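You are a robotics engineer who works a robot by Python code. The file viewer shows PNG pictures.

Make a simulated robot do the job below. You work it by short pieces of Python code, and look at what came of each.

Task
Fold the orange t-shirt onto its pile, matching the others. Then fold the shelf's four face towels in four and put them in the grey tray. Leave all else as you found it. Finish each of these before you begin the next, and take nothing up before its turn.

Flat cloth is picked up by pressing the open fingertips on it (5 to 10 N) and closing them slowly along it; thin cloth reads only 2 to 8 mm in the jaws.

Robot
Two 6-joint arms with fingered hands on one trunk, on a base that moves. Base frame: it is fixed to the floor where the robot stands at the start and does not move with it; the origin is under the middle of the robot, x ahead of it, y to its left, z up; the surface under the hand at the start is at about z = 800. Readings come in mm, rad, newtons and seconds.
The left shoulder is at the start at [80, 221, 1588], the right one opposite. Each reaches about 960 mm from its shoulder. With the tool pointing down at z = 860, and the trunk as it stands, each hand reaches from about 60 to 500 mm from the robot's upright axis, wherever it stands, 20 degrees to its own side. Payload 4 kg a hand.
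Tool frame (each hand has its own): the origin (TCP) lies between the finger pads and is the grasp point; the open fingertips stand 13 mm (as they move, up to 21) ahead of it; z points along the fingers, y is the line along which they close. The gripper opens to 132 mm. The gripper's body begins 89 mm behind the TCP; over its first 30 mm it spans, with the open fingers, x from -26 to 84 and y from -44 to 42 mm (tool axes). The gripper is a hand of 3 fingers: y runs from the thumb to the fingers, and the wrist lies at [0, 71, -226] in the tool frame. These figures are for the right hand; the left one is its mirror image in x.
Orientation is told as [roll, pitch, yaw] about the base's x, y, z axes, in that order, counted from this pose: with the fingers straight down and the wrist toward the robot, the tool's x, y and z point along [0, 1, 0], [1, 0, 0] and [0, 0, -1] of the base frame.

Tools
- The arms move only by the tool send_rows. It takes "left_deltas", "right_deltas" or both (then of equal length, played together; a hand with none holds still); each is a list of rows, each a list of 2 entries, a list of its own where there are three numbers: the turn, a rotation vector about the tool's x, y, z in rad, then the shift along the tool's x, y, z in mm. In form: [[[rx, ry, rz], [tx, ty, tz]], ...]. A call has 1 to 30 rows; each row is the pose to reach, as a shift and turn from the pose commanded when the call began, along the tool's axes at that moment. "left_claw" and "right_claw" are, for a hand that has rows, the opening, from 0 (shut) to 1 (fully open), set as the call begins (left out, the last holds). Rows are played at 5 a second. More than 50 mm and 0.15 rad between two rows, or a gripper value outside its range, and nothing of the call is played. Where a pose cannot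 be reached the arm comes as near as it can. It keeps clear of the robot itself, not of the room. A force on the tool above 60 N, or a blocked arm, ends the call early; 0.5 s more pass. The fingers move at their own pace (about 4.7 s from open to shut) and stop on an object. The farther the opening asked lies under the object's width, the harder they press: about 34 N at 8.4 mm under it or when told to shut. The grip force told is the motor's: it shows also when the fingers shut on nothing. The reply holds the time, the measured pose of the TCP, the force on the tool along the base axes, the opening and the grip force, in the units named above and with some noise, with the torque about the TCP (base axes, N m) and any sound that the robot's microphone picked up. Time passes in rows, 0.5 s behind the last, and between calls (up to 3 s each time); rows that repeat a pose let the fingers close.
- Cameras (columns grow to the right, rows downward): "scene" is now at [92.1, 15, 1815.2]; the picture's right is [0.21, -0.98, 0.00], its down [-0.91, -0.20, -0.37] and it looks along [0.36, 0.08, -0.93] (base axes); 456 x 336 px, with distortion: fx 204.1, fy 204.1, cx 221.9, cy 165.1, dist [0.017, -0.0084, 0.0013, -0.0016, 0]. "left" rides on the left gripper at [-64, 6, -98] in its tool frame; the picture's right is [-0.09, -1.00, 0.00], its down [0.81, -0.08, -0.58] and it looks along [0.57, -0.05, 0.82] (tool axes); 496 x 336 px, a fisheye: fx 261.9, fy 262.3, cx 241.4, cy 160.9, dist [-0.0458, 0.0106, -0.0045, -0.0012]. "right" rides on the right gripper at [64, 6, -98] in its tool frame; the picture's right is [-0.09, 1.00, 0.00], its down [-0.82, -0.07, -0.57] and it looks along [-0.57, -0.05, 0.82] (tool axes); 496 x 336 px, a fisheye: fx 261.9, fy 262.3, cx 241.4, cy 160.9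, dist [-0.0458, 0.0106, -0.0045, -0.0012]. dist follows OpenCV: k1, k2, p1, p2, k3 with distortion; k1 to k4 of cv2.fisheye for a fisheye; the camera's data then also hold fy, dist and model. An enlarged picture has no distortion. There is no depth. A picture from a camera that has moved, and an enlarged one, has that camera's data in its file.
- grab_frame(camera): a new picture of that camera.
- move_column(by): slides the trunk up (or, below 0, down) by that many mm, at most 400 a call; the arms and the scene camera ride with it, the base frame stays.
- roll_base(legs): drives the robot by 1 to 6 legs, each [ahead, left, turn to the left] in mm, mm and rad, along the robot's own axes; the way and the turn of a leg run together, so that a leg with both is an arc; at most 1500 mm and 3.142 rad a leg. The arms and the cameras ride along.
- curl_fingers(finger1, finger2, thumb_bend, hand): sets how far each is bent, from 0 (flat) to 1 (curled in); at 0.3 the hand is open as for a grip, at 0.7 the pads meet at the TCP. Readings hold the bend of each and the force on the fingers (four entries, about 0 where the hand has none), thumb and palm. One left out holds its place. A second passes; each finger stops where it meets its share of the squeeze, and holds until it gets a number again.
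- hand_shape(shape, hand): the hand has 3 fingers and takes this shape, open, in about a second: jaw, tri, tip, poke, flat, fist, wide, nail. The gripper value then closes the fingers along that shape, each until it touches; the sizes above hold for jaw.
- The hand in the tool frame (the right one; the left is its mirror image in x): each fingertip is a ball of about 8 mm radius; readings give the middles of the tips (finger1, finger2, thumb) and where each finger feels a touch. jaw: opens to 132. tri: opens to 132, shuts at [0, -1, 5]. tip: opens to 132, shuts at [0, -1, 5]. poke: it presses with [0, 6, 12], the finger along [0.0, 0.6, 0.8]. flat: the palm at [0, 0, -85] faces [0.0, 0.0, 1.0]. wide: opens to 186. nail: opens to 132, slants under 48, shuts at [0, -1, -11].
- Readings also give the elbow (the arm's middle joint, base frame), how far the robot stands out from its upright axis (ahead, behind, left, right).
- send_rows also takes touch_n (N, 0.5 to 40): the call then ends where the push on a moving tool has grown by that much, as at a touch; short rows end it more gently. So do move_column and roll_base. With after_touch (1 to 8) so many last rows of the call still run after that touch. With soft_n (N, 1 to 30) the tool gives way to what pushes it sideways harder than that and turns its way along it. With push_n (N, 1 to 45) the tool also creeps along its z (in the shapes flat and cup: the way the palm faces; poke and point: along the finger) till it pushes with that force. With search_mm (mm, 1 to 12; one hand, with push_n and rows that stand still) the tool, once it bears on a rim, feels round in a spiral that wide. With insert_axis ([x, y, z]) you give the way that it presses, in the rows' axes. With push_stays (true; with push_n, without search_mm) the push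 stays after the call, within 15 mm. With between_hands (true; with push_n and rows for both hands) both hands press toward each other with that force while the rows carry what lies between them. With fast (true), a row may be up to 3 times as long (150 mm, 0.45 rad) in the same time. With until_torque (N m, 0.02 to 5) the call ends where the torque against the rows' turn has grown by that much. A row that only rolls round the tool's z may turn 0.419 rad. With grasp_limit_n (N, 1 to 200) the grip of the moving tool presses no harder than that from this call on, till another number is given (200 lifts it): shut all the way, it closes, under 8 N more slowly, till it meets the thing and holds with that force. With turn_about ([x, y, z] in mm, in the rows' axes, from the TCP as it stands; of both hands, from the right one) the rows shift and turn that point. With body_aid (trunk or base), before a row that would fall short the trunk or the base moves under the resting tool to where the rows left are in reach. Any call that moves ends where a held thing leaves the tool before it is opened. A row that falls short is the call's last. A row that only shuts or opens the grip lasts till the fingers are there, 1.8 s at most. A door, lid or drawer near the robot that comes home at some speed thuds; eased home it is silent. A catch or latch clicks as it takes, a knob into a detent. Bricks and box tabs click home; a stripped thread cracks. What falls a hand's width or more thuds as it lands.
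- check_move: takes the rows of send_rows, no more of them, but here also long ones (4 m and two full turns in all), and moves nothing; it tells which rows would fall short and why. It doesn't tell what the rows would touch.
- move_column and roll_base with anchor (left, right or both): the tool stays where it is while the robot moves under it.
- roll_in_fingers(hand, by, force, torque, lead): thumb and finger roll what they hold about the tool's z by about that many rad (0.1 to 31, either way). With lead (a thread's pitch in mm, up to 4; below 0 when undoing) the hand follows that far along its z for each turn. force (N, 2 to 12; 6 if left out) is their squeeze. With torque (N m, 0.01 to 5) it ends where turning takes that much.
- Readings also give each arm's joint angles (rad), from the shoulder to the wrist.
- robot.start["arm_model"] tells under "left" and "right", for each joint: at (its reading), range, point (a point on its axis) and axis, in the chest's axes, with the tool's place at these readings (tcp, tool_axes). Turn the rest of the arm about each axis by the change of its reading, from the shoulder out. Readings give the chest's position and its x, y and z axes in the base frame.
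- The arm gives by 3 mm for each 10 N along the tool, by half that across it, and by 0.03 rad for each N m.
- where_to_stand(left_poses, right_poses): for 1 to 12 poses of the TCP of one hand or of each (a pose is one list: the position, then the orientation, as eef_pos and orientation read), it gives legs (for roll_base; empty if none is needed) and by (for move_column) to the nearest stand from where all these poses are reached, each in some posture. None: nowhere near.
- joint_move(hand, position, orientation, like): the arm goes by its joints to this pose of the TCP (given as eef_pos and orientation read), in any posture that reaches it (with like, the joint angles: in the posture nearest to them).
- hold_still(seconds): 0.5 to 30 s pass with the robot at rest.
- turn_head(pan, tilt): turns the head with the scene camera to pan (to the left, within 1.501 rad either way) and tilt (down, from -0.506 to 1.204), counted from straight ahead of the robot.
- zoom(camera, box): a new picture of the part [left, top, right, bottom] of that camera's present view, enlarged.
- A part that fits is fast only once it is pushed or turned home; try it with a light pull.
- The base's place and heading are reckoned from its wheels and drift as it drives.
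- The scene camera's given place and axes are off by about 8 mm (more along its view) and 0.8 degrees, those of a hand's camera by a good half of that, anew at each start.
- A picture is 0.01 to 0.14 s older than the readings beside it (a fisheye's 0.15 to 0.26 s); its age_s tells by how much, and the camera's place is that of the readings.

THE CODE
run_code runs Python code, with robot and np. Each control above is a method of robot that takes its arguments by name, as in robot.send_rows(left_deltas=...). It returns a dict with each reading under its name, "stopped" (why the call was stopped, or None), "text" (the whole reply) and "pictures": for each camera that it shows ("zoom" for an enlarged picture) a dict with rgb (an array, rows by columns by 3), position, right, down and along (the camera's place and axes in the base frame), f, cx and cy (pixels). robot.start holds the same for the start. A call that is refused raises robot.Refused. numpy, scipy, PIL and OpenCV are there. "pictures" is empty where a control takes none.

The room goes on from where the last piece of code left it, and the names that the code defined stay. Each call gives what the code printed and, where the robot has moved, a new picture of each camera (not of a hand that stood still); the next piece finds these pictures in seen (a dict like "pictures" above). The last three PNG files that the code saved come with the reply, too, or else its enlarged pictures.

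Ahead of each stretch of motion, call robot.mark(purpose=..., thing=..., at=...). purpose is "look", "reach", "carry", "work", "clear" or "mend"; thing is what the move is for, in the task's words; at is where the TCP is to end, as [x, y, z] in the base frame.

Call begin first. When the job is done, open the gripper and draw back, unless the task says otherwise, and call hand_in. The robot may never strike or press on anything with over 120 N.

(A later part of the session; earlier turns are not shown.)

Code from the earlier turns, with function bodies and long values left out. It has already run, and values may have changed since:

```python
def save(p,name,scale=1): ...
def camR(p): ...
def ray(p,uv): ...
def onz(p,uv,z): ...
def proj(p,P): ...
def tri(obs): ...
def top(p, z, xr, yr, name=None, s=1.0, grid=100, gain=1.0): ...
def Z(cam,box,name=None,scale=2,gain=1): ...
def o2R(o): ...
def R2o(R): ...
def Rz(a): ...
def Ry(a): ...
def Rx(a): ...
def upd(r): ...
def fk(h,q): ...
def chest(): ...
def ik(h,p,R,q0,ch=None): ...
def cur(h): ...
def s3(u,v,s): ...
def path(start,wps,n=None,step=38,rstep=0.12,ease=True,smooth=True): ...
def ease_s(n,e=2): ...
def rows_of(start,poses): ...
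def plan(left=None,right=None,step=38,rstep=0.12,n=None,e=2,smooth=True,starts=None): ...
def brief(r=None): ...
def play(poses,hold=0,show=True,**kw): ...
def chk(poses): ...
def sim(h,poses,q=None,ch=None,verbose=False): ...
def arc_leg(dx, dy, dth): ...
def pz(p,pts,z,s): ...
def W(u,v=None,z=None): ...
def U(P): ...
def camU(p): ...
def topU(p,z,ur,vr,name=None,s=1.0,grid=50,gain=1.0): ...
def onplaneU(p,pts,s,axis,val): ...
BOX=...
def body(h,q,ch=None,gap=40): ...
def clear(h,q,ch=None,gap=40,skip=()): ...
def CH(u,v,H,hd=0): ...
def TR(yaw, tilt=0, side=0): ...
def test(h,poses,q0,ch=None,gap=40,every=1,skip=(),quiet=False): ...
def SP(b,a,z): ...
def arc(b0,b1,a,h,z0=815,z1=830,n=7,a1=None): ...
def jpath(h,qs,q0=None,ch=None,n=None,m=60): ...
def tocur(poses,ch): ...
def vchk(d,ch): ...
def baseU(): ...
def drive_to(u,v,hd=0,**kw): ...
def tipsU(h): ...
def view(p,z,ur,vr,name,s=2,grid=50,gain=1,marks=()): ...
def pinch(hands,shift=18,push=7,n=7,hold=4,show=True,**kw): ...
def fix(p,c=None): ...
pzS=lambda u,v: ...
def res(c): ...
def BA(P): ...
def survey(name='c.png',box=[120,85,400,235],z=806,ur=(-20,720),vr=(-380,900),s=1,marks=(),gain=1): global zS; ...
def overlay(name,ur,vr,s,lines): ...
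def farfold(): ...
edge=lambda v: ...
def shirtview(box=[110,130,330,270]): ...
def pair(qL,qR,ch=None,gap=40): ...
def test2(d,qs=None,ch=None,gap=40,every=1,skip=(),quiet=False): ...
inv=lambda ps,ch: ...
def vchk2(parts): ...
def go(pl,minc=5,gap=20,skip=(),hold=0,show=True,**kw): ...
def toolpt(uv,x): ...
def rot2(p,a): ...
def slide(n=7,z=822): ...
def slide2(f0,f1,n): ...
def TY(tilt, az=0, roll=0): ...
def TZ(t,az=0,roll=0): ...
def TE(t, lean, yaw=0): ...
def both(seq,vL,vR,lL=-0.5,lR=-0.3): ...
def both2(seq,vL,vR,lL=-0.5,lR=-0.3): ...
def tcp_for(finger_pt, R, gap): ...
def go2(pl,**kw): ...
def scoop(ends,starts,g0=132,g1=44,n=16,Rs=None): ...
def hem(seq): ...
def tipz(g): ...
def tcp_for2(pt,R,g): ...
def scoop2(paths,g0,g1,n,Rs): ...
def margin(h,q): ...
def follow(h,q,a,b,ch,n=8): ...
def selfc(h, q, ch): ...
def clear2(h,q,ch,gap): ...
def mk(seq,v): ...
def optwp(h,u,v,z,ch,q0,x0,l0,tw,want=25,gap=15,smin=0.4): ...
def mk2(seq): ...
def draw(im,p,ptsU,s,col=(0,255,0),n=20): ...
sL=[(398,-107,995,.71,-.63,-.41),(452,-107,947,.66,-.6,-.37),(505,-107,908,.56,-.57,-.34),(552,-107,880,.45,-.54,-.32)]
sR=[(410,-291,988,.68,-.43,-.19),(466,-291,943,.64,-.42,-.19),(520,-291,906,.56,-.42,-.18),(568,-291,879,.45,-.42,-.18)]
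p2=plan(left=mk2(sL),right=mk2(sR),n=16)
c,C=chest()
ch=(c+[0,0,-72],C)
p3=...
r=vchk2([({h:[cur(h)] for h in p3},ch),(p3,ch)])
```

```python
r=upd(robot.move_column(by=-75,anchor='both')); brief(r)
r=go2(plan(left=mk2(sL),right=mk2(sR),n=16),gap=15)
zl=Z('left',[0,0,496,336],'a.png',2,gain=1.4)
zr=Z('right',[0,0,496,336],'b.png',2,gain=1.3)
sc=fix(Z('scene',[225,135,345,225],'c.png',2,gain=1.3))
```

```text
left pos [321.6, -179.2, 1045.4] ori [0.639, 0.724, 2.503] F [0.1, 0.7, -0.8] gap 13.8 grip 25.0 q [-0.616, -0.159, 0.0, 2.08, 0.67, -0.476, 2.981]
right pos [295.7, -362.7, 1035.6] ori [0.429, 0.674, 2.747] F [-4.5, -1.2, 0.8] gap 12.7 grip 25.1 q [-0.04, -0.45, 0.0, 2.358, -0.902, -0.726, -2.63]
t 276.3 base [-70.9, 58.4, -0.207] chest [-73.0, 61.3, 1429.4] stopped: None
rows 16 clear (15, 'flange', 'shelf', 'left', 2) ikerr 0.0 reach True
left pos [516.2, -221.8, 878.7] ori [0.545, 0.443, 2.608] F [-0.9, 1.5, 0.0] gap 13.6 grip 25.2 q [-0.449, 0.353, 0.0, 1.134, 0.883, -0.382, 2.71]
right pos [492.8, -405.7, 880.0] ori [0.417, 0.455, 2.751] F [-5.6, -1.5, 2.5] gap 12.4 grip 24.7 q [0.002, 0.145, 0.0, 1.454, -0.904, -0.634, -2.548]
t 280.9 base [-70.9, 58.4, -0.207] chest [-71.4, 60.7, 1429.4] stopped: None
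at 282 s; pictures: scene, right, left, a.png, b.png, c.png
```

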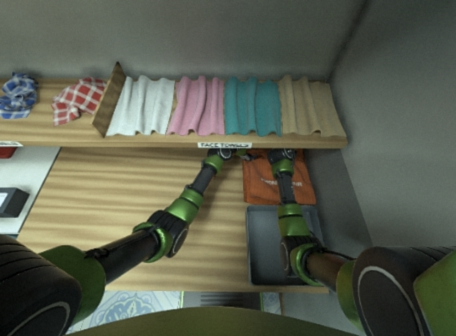

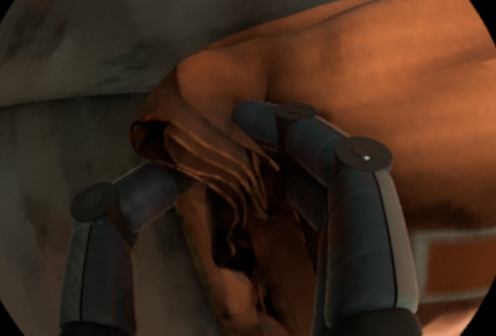

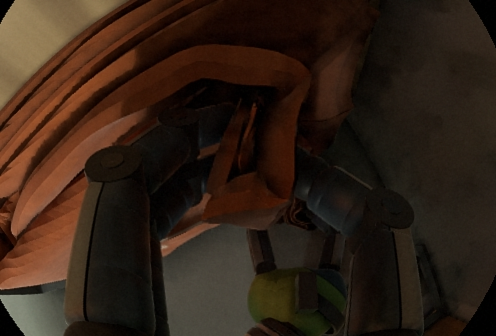

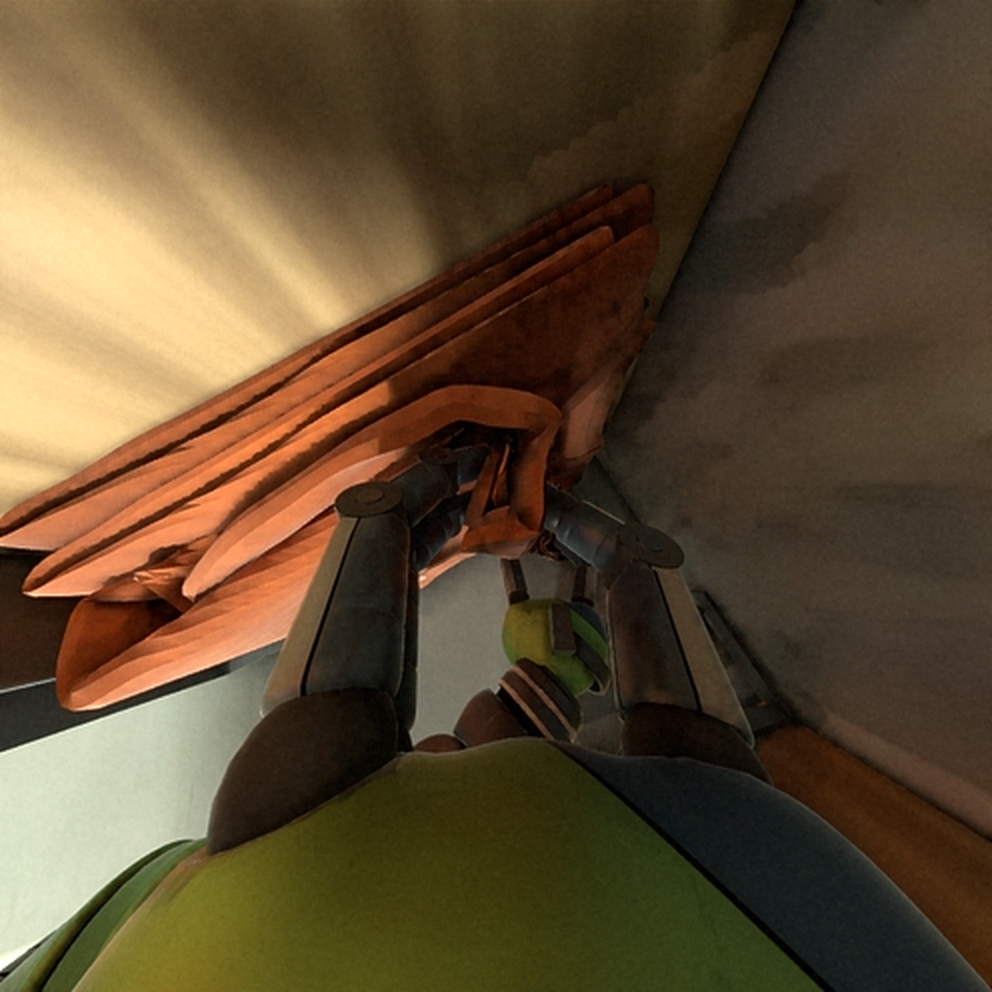

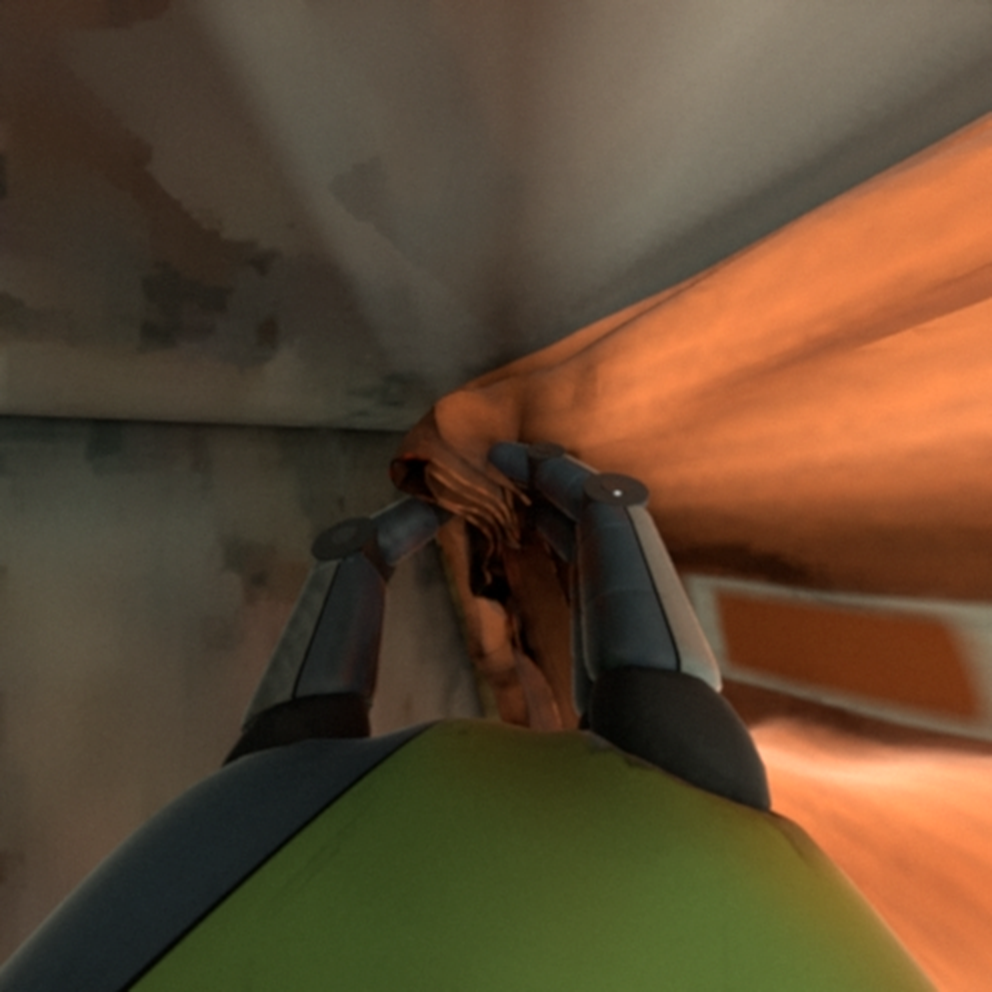

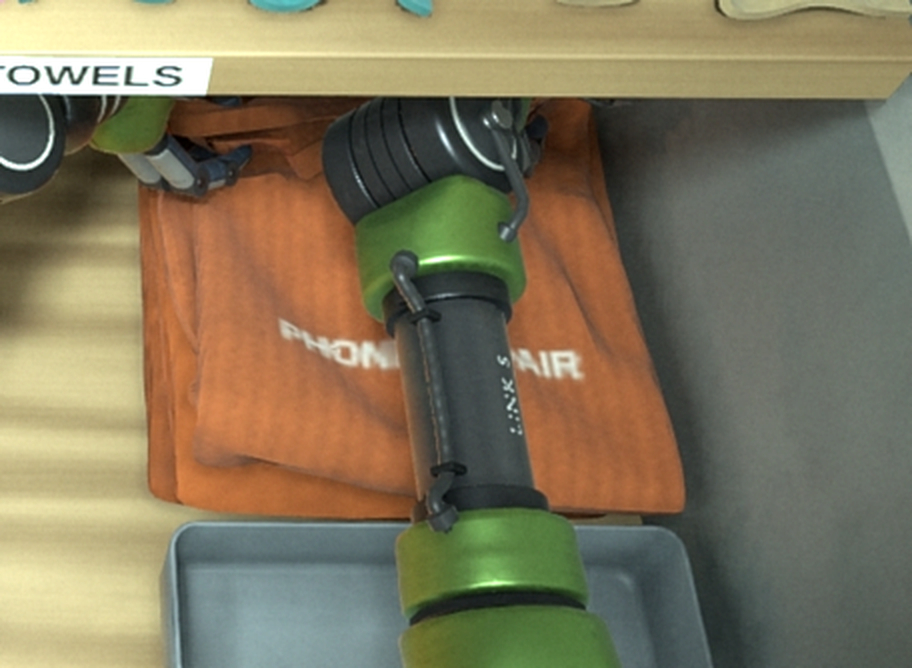

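```python
view(sc,850,(280,640),(-380,-10),'c.png',2,50)
X,e=tri([(zl,[s3(70,705,2)]),(sc,[s3(197,462,2)])]); print('packet near left',U(X).round(),e)
X,e=tri([(zl,[s3(25,592,2)]),(sc,[s3(180,503,2)])]); print('2nd near left',U(X).round(),e)
print('bottom near left',U(pz(sc,[(152,497)],812,2)).round(),'packet near right',U(pz(sc,[(684,510)],848,2)).round())
print('far left corners',U(pz(zl,[(608,187)],806,2)).round(),U(pz(zl,[(650,187)],815,2)).round(),U(pz(zl,[(612,230)],827,2)).round(),U(pz(zl,[(655,228)],835,2)).round(),U(pz(zl,[(652,322)],835,2)).round())
print('wall/table line',U(pz(zl,[(797,0),(700,215)],801,2)).round())
for v in (-55,-65,-75): print(v,onplaneU(zl,[(558,410),(470,390),(530,555),(465,548)],2,1,v).round())
print(tipsU('left').round(),tipsU('right').round())
zl2=Z('left',[170,40,390,260],'a.png',2,gain=2)
zr2=Z('right',[100,30,360,300],'b.png',2,gain=2)
```

```text
packet near left [333. -75. 891.] [6.77514887023413, 6.775427238141534]
2nd near left [327. -65. 837.] [0.45075711279337216, 0.4508442170528489]
bottom near left [[339. -52. 812.]] packet near right [[ 321. -344.  848.]]
far left corners [[642. -57. 806.]] [[654. -59. 815.]] [[631. -58. 827.]] [[643. -59. 835.]] [[ 661. -101.  835.]]
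wall/table line [[704. -42. 801.]
 [702. -88. 801.]]
-55 [[580. -55. 886.]
 [560. -55. 865.]
 [556. -55. 918.]
 [541. -55. 910.]]
-65 [[583. -65. 879.]
 [560. -65. 855.]
 [555. -65. 918.]
 [538. -65. 908.]]
-75 [[587. -75. 873.]
 [561. -75. 845.]
 [554. -75. 917.]
 [535. -75. 906.]]
[[ 549.  -97.  865.]
 [ 538. -115.  877.]
 [ 560. -109.  882.]] [[ 557. -301.  876.]
 [ 563. -281.  867.]
 [ 574. -293.  883.]]
at 282 s; pictures: c.png, a.png, b.png
```

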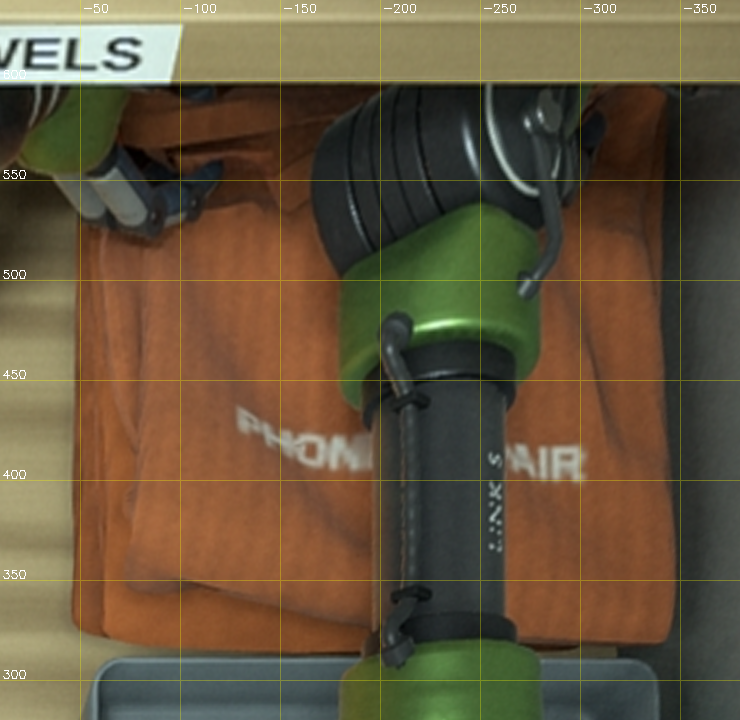

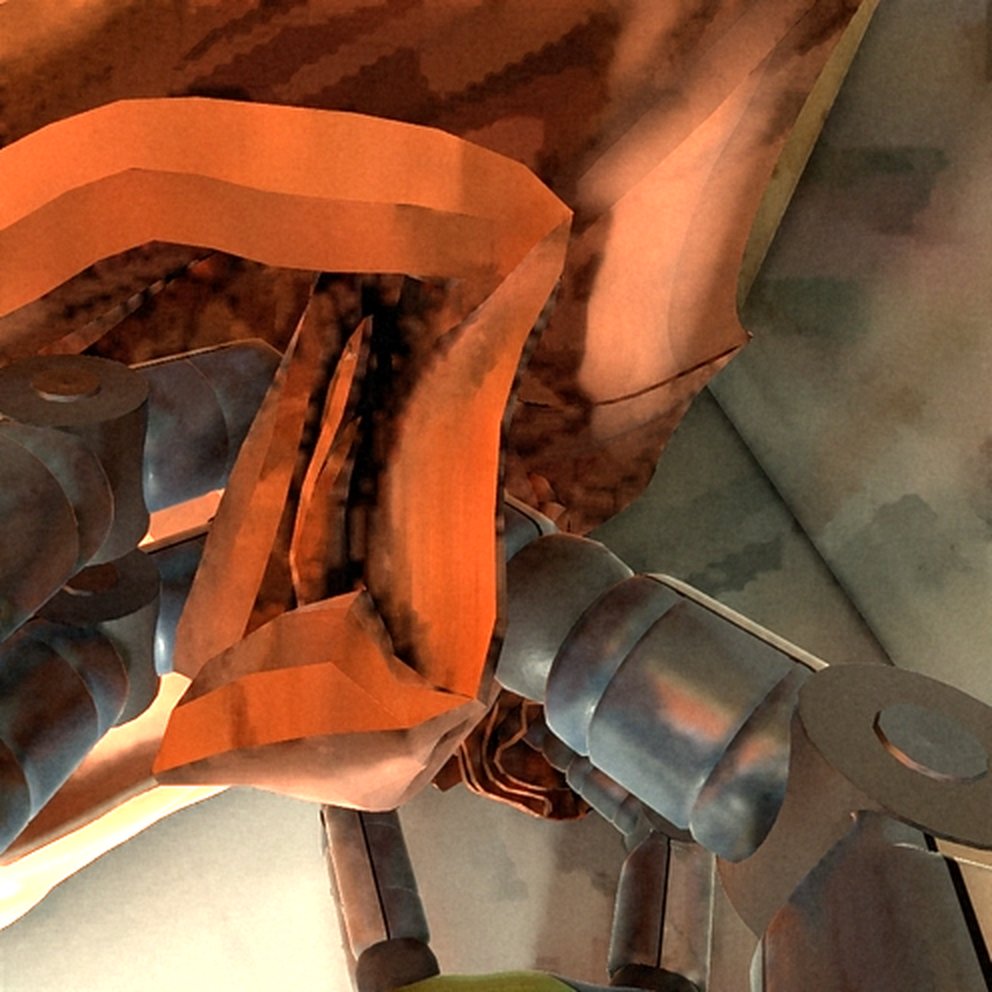

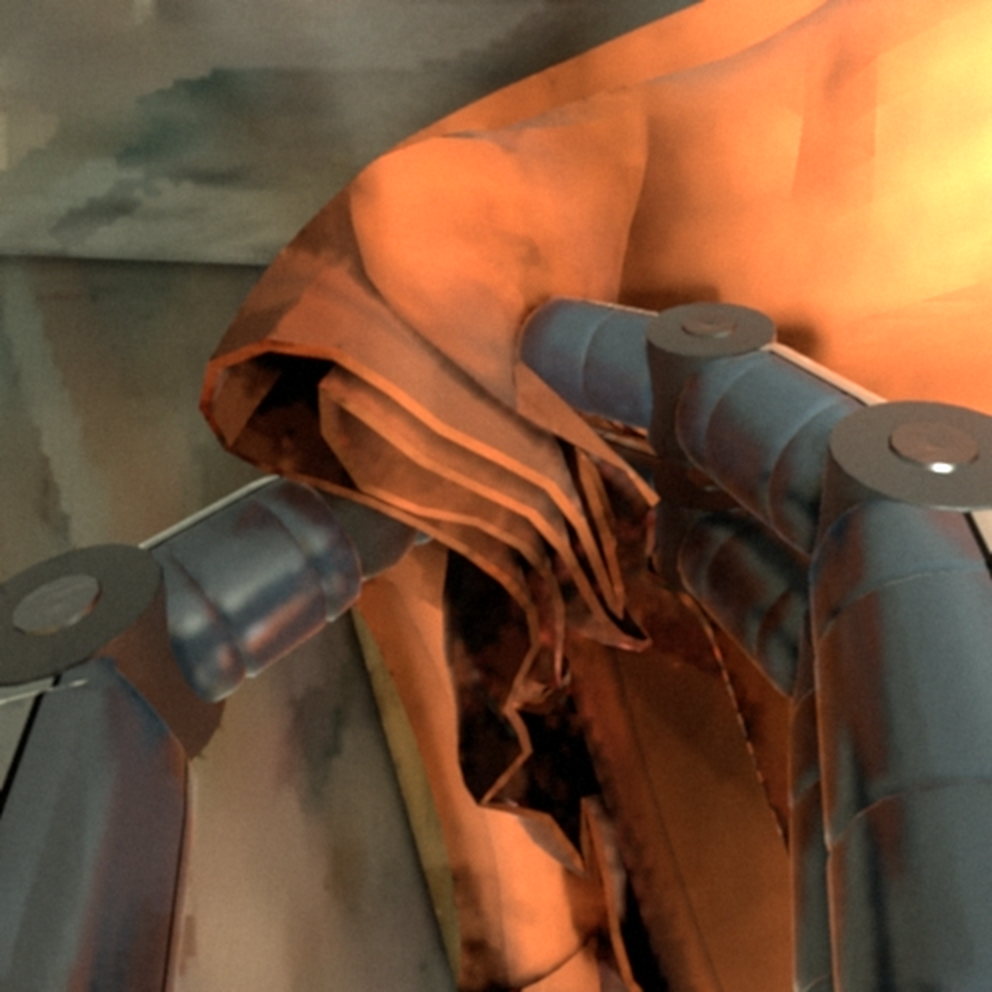

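```python
aL=[(572,-102,879,.30,-.52,-.30)]; aR=[(588,-286,880,.30,-.42,-.18)]
bL=[(588,-102,885,.32,-.52,-.30),(606,-102,889,.40,-.52,-.30),(626,-102,897,.55,-.52,-.33),(634,-102,915,.72,-.55,-.38)]
bR=[(604,-286,886,.32,-.42,-.18),(620,-286,890,.40,-.42,-.18),(636,-286,898,.55,-.42,-.18),(640,-286,916,.72,-.42,-.18)]
pa=plan(left=mk2(aL),right=mk2(aR),n=4)
q=test2(pa,gap=15,every=3)
pb=plan(left=mk2(bL),right=mk2(bR),starts={h:pa[h][-1] for h in pa},n=12)
q=test2(pb,qs=q,gap=60,every=1)
r=vchk2([(pa,None),(pb,None)])
```

```text
l [ 555 -106  879] [-0.44  0.37  1.11  0.84 -0.4   2.75] e0 (30, 'wrist', 'shelf') r [ 571 -290  880] [-0.    0.17  1.43 -0.87 -0.65 -2.58] e0 (18, 'wrist', 'shelf') (68, 'flange', 'wrist')
 l [ 572 -102  879] [-0.43  0.47  1.02  0.64 -0.48  2.97] e0 (17, 'wrist', 'shelf') r [ 588 -286  880] [-0.    0.28  1.34 -0.74 -0.76 -2.73] e0 (4, 'wrist', 'shelf') (61, 'flange', 'wrist')
max err 0.0 jump 0.1 {'left': (17, 'wrist', 'shelf'), 'right': (4, 'wrist', 'shelf'), 'pair': (61, 'flange', 'wrist')}
 l [ 577 -102  881] [-0.43  0.48  1.01  0.66 -0.48  2.95] e0 (15, 'wrist', 'shelf') r [ 593 -286  882] [-0.    0.29  1.33 -0.74 -0.75 -2.73] e0 (2, 'wrist', 'shelf') (61, 'flange', 'wrist')
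 l [ 586 -102  884] [-0.42  0.5   0.97  0.69 -0.47  2.92] e0 (12, 'wrist', 'shelf') r [ 602 -286  885] [-0.    0.31  1.3  -0.76 -0.74 -2.71] e0 (0, 'wrist', 'shelf') (61, 'flange', 'wrist')
 l [ 598 -102  887] [-0.41  0.52  0.94  0.78 -0.42  2.81] e0 (13, 'wrist', 'shelf') r [ 612 -286  888] [-0.01  0.32  1.28 -0.81 -0.71 -2.65] e0 (1, 'wrist', 'shelf') (63, 'flange', 'wrist')
 l [ 607 -102  889] [-0.41  0.53  0.91  0.9  -0.38  2.67] e0 (15, 'wrist', 'shelf') r [ 620 -286  890] [-0.01  0.32  1.26 -0.87 -0.67 -2.58] e0 (4, 'wrist', 'shelf') (65, 'flange', 'wrist')
 l [ 615 -102  892] [-0.4   0.54  0.88  1.06 -0.36  2.5 ] e0 (16, 'wrist', 'shelf') r [ 627 -286  892] [-0.01  0.32  1.25 -0.94 -0.64 -2.51] e0 (7, 'wrist', 'shelf') (68, 'flange', 'wrist')
 l [ 621 -102  894] [-0.39  0.54  0.85  1.23 -0.35  2.31] e0 (19, 'wrist', 'shelf') r [ 632 -286  895] [-0.01  0.32  1.24 -1.02 -0.61 -2.42] e0 (11, 'wrist', 'shelf') (72, 'flange', 'wrist')
 l [ 626 -102  897] [-0.39  0.55  0.84  1.4  -0.34  2.12] e0 (22, 'wrist', 'shelf') r [ 635 -286  897] [-0.02  0.31  1.23 -1.1  -0.58 -2.33] e0 (12, 'fing', 'back') (76, 'flange', 'wrist')
 l [ 629 -102  900] [-0.38  0.55  0.82  1.56 -0.36  1.95] e0 (22, 'fing', 'back') r [ 637 -286  901] [-0.02  0.3   1.24 -1.18 -0.56 -2.25] e0 (11, 'fing', 'back') (82, 'flange', 'wrist')
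 l [ 631 -102  905] [-0.37  0.55  0.81  1.7  -0.39  1.8 ] e0 (20, 'fing', 'back') r [ 639 -286  905] [-0.02  0.29  1.24 -1.27 -0.55 -2.15] e0 (11, 'fing', 'back') (88, 'flange', 'wrist')
 l [ 633 -102  909] [-0.37  0.55  0.79  1.81 -0.43  1.68] e0 (19, 'fing', 'back') r [ 640 -286  910] [-0.02  0.28  1.25 -1.36 -0.54 -2.06] e0 (11, 'fing', 'back') (94, 'flange', 'wrist')
 l [ 634 -102  913] [-0.36  0.55  0.79  1.87 -0.45  1.61] e0 (19, 'fing', 'back') r [ 640 -286  914] [-0.03  0.27  1.26 -1.42 -0.54 -2.  ] e0 (11, 'fing', 'back') (97, 'flange', 'flange')
 l [ 634 -102  915] [-0.36  0.55  0.79  1.9  -0.47  1.58] e0 (19, 'fing', 'back') r [ 640 -286  916] [-0.03  0.27  1.26 -1.45 -0.53 -1.97] e0 (11, 'fing', 'back') (97, 'fing', 'flange')
max err 0.0 jump 0.19 {'left': (12, 'wrist', 'shelf'), 'right': (0, 'wrist', 'shelf'), 'pair': (61, 'flange', 'wrist')}
every row is in reach
at 282 s; pictures: scene
```

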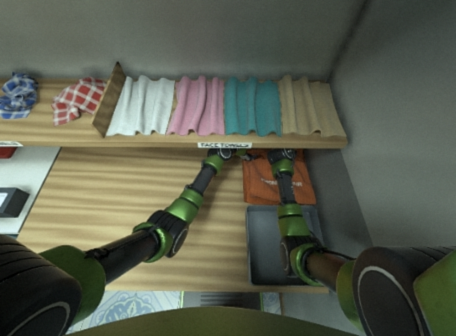

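```python
BOX['back']=([697,-400,0],[900,2500,2500]); BOX['shelf']=([396,-345,1132],[700,1900,1172])
LO=np.array([b[0] for b in BOX.values()],float); HI=np.array([b[1] for b in BOX.values()],float)
aL=[(556,-101,879,.33,-.52,-.31)]; aR=[(583,-285,880,.35,-.42,-.18)]
r=go2(plan(left=mk2(aL),right=mk2(aR),n=4),gap=15,show=False)
robot.mark(purpose='clear',thing='orange t-shirt',at=list(W(624,-101,915)))
bL=[(557,-101,880,.33,-.52,-.31),(559,-101,881,.33,-.52,-.31),(563,-101,882,.33,-.52,-.31),(568,-101,884,.33,-.52,-.31),(574,-101,885,.34,-.52,-.31),(581,-101,886,.35,-.52,-.31),(588,-101,887,.36,-.52,-.31),(595,-101,888,.38,-.52,-.31),(602,-101,890,.41,-.52,-.31),(609,-101,893,.46,-.52,-.32),(615,-101,897,.53,-.53,-.34),(620,-101,903,.61,-.54,-.36),(624,-101,910,.68,-.55,-.38),(625,-101,916,.72,-.55,-.38)]
bR=[(u+27-(max(0,u-580))*0.25,-285,z+1,t+.02,-.42,-.18) for u,v,z,t,l,y in bL]
pb={'left':mk2(bL),'right':mk2(bR)}
r=go2(pb,gap=55,left_claw=0.45,right_claw=0.45)
print(tipsU('left').round(),tipsU('right').round())
zl=Z('left',[0,0,496,336],'a.png',2,gain=1.6)
zr=Z('right',[0,0,496,336],'b.png',2,gain=1.6)
sc=fix(Z('scene',[225,135,345,225],'c.png',2,gain=1.3))
```

```text
rows 4 clear (16, 'wrist', 'shelf', 'right', 3) ikerr 0.0 reach True
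rows 14 clear (11, 'wrist', 'shelf', 'right', 3) ikerr 0.0 reach True
left pos [589.9, -232.4, 916.2] ori [0.552, 0.719, 2.543] F [0.5, 1.7, -0.9] gap 59.8 grip 0.1 q [-0.365, 0.503, 0.0, 0.876, 1.822, -0.454, 1.665]
right pos [565.6, -415.3, 916.4] ori [0.417, 0.736, 2.745] F [-4.6, -1.4, 0.1] gap 60.0 grip 0.1 q [-0.026, 0.255, 0.0, 1.272, -1.478, -0.532, -1.934]
t 287.8 base [-70.9, 58.4, -0.207] chest [-70.3, 60.5, 1429.4] stopped: None
[[ 609.  -86.  883.]
 [ 593. -102.  893.]
 [ 654. -116.  939.]] [[ 611. -293.  891.]
 [ 622. -272.  884.]
 [ 672. -293.  940.]]
at 288 s; pictures: scene, right, left, a.png, b.png, c.png
```

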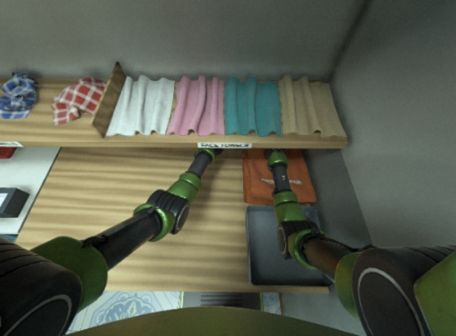

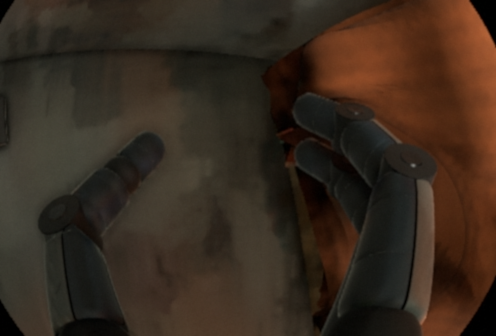

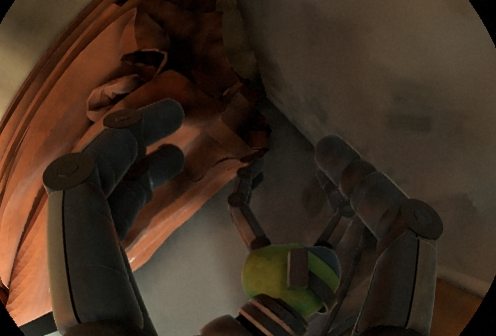

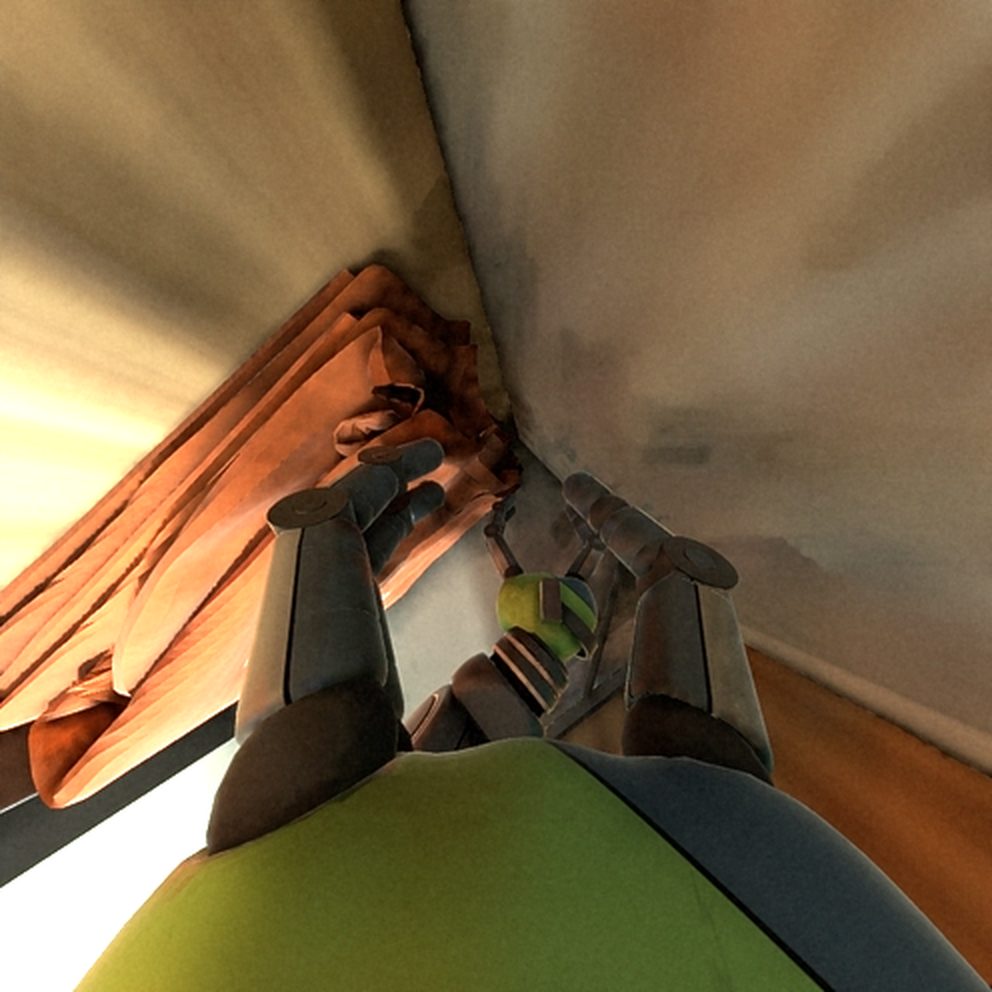

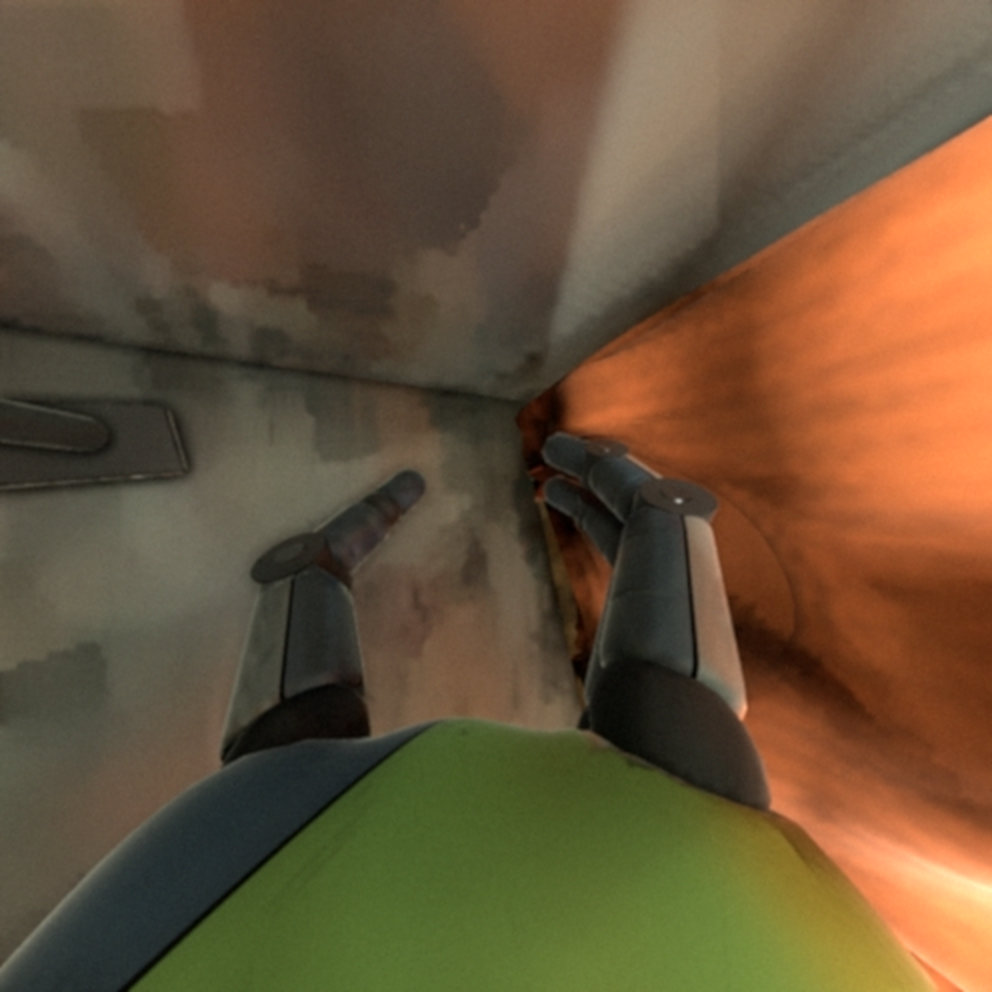

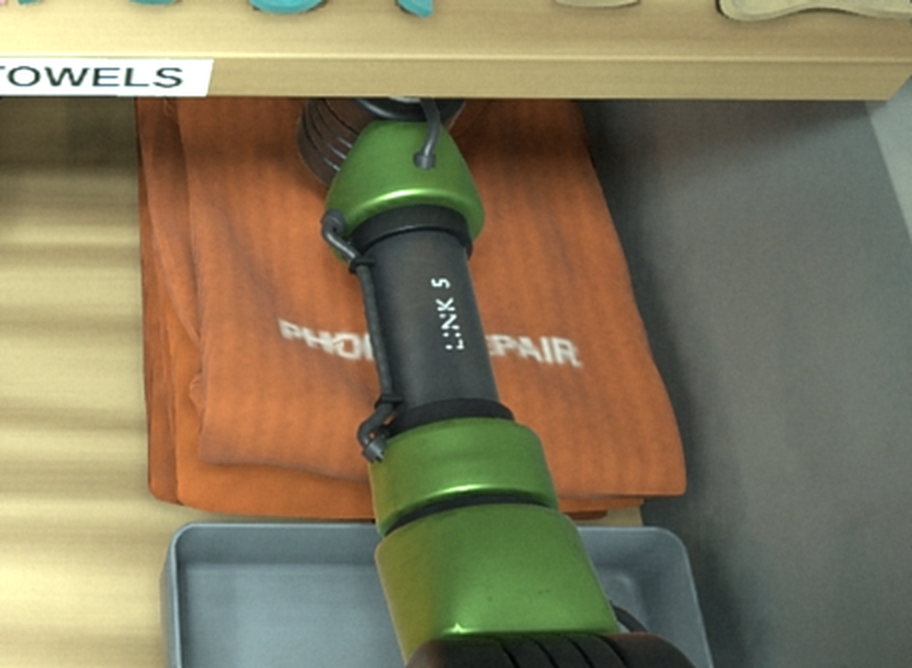

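```python
zl2=Z('left',[50,0,290,220],'a.png',2,gain=2)
print(U(np.array(zl2['position'])))
zl3=Z('left',[0,120,200,336],'b.png',2,gain=1.2)
```

```text
[630.64200062  11.61322738 949.9       ]
at 288 s; pictures: a.png, b.png
```

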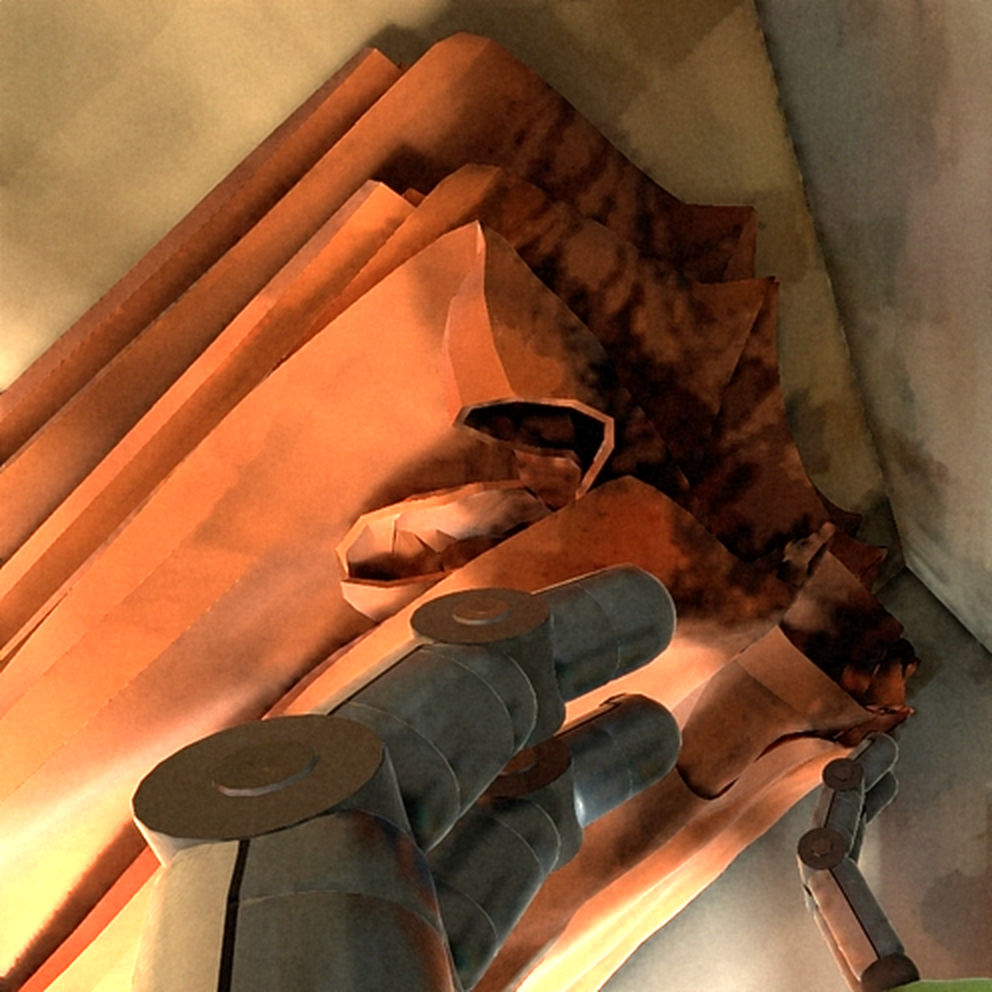

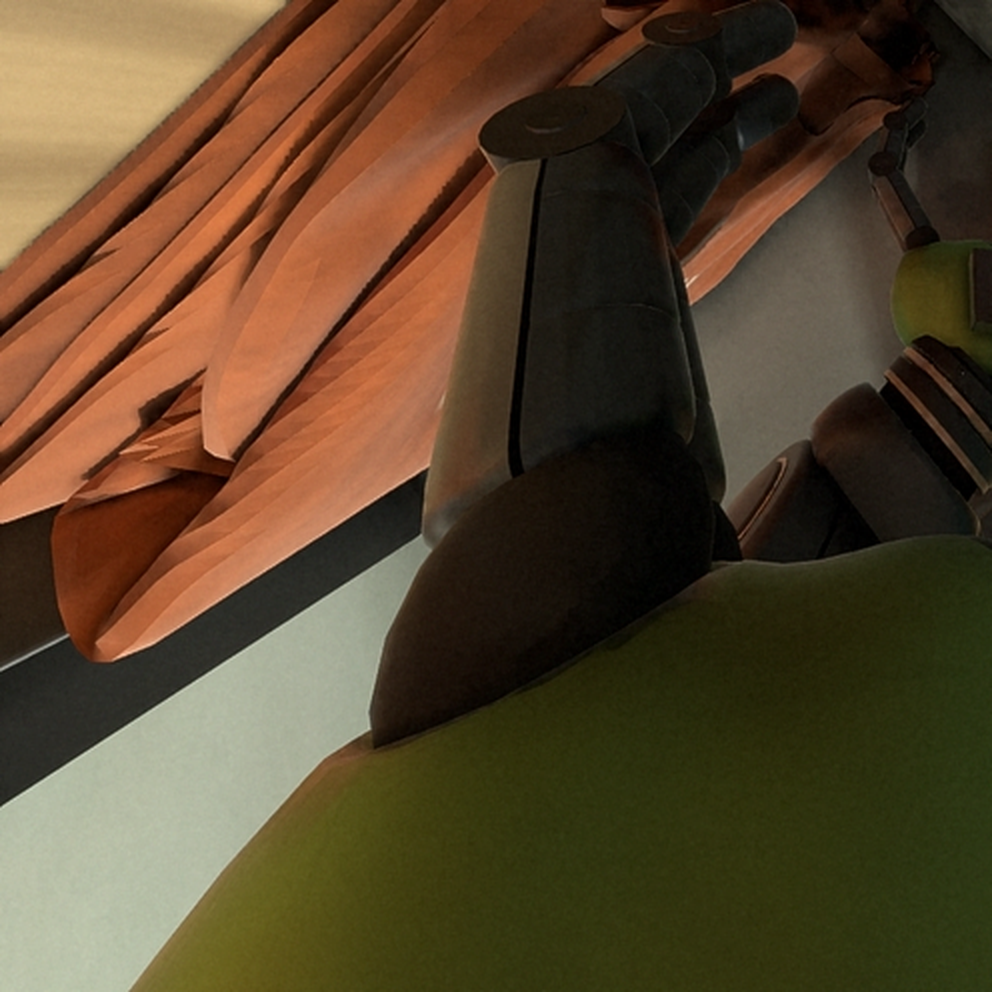

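```python
wL=[(560,-85,935,.85,-.55,-.38),(450,-20,965,1.0,-.55,-.36),(360,50,1000,1.05,-.5,-.3)]
wR=[(575,-275,935,.85,-.42,-.18),(460,-235,965,.95,-.42,-.2),(365,-190,1005,.95,-.42,-.25)]
p2=plan(left=mk2(wL),right=mk2(wR),n=12)
q=test2(p2,gap=60,every=2); r=chk(p2)
```

```text
l [ 616 -100  919] [-0.37  0.46  0.94  1.82 -0.45  1.67] e0 (43, 'wrist', 'shelf') r [ 631 -284  919] [-0.03  0.23  1.31 -1.5  -0.54 -1.92] e0 (28, 'fing', 'back') (92, 'fing', 'flange')
 l [566 -87 933] [-0.38  0.26  1.22  1.86 -0.44  1.63] e0 (47, 'wrist', 'shelf') r [ 582 -277  933] [-0.06  0.07  1.5  -1.59 -0.56 -1.83] e0 (37, 'wrist', 'shelf') (93, 'fing', 'flange')
 l [510 -60 948] [-0.37  0.07  1.47  1.91 -0.45  1.58] e0 (50, 'wrist', 'shelf') r [ 525 -260  947] [-0.12 -0.09  1.68 -1.65 -0.64 -1.78] e0 (52, 'wrist', 'shelf') (101, 'fing', 'flange')
 l [457 -25 963] [-0.34 -0.11  1.67  2.   -0.49  1.48] e0 (68, 'flange', 'shelf') r [ 469 -239  962] [-0.23 -0.23  1.83 -1.7  -0.76 -1.74] e0 (61, 'flange', 'shelf') (113, 'fing', 'flange')
 l [407  11 980] [-0.31 -0.29  1.86  2.03 -0.48  1.43] e0 (66, 'flange', 'shelf') r [ 416 -216  981] [-0.38 -0.34  1.96 -1.68 -0.93 -1.79] e0 (58, 'flange', 'shelf') (119, 'flange', 'flange')
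 l [368  43 997] [-0.26 -0.44  2.    2.07 -0.49  1.37] e0 (77, 'fing', 'shelf') r [ 373 -194 1001] [-0.55 -0.4   2.07 -1.66 -1.12 -1.86] e0 (41, 'upper', 'right') (119, 'flange', 'flange')
 l [ 360   50 1000] [-0.25 -0.47  2.03  2.08 -0.5   1.36] e0 (79, 'fing', 'shelf') r [ 365 -190 1005] [-0.59 -0.41  2.09 -1.66 -1.16 -1.87] e0 (36, 'upper', 'right') (120, 'flange', 'flange')
max err 0.0 jump 0.16 {'left': (43, 'wrist', 'shelf'), 'right': (28, 'fing', 'back'), 'pair': (92, 'fing', 'flange')}
every row is in reach
left fingertips at the last pose, as now bent (base frame): [[357.0, -17.0, 961.0], [338.0, -29.0, 967.0], [380.0, -41.0, 1032.0]]
right fingertips at the last pose, as now bent (base frame): [[290.0, -264.0, 973.0], [307.0, -248.0, 967.0], [338.0, -275.0, 1033.0]]
at 288 s; pictures: scene
```

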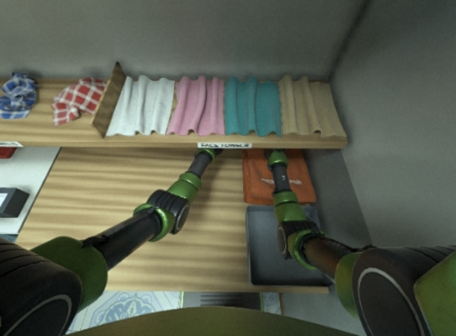

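```python
robot.mark(purpose='clear',thing='orange t-shirt',at=list(W(360,50,1000)))
r=go2(p2,gap=60)
zl=Z('left',[0,0,496,336],'a.png',2,gain=1.5)
zr=Z('right',[0,0,496,336],'b.png',2,gain=1.5)
sc=fix(Z('scene',[225,135,345,225],'c.png',2,gain=1.3))
```

```text
rows 12 clear (28, 'fing', 'back', 'right', 0) ikerr 0.0 reach True
left pos [361.0, -27.4, 999.3] ori [0.496, 1.051, 2.623] F [0.1, 2.2, -0.5] gap 59.8 grip 0.0 q [-0.26, -0.469, 0.0, 2.03, 2.087, -0.49, 1.347]
right pos [315.3, -262.4, 1003.7] ori [0.419, 0.958, 2.674] F [-4.8, -2.1, 0.2] gap 60.0 grip 0.0 q [-0.588, -0.417, 0.0, 2.08, -1.665, -1.159, -1.855]
t 291.5 base [-70.9, 58.4, -0.207] chest [-73.4, 62.0, 1429.4] stopped: None
at 291 s; pictures: scene, right, left, a.png, b.png, c.png
```

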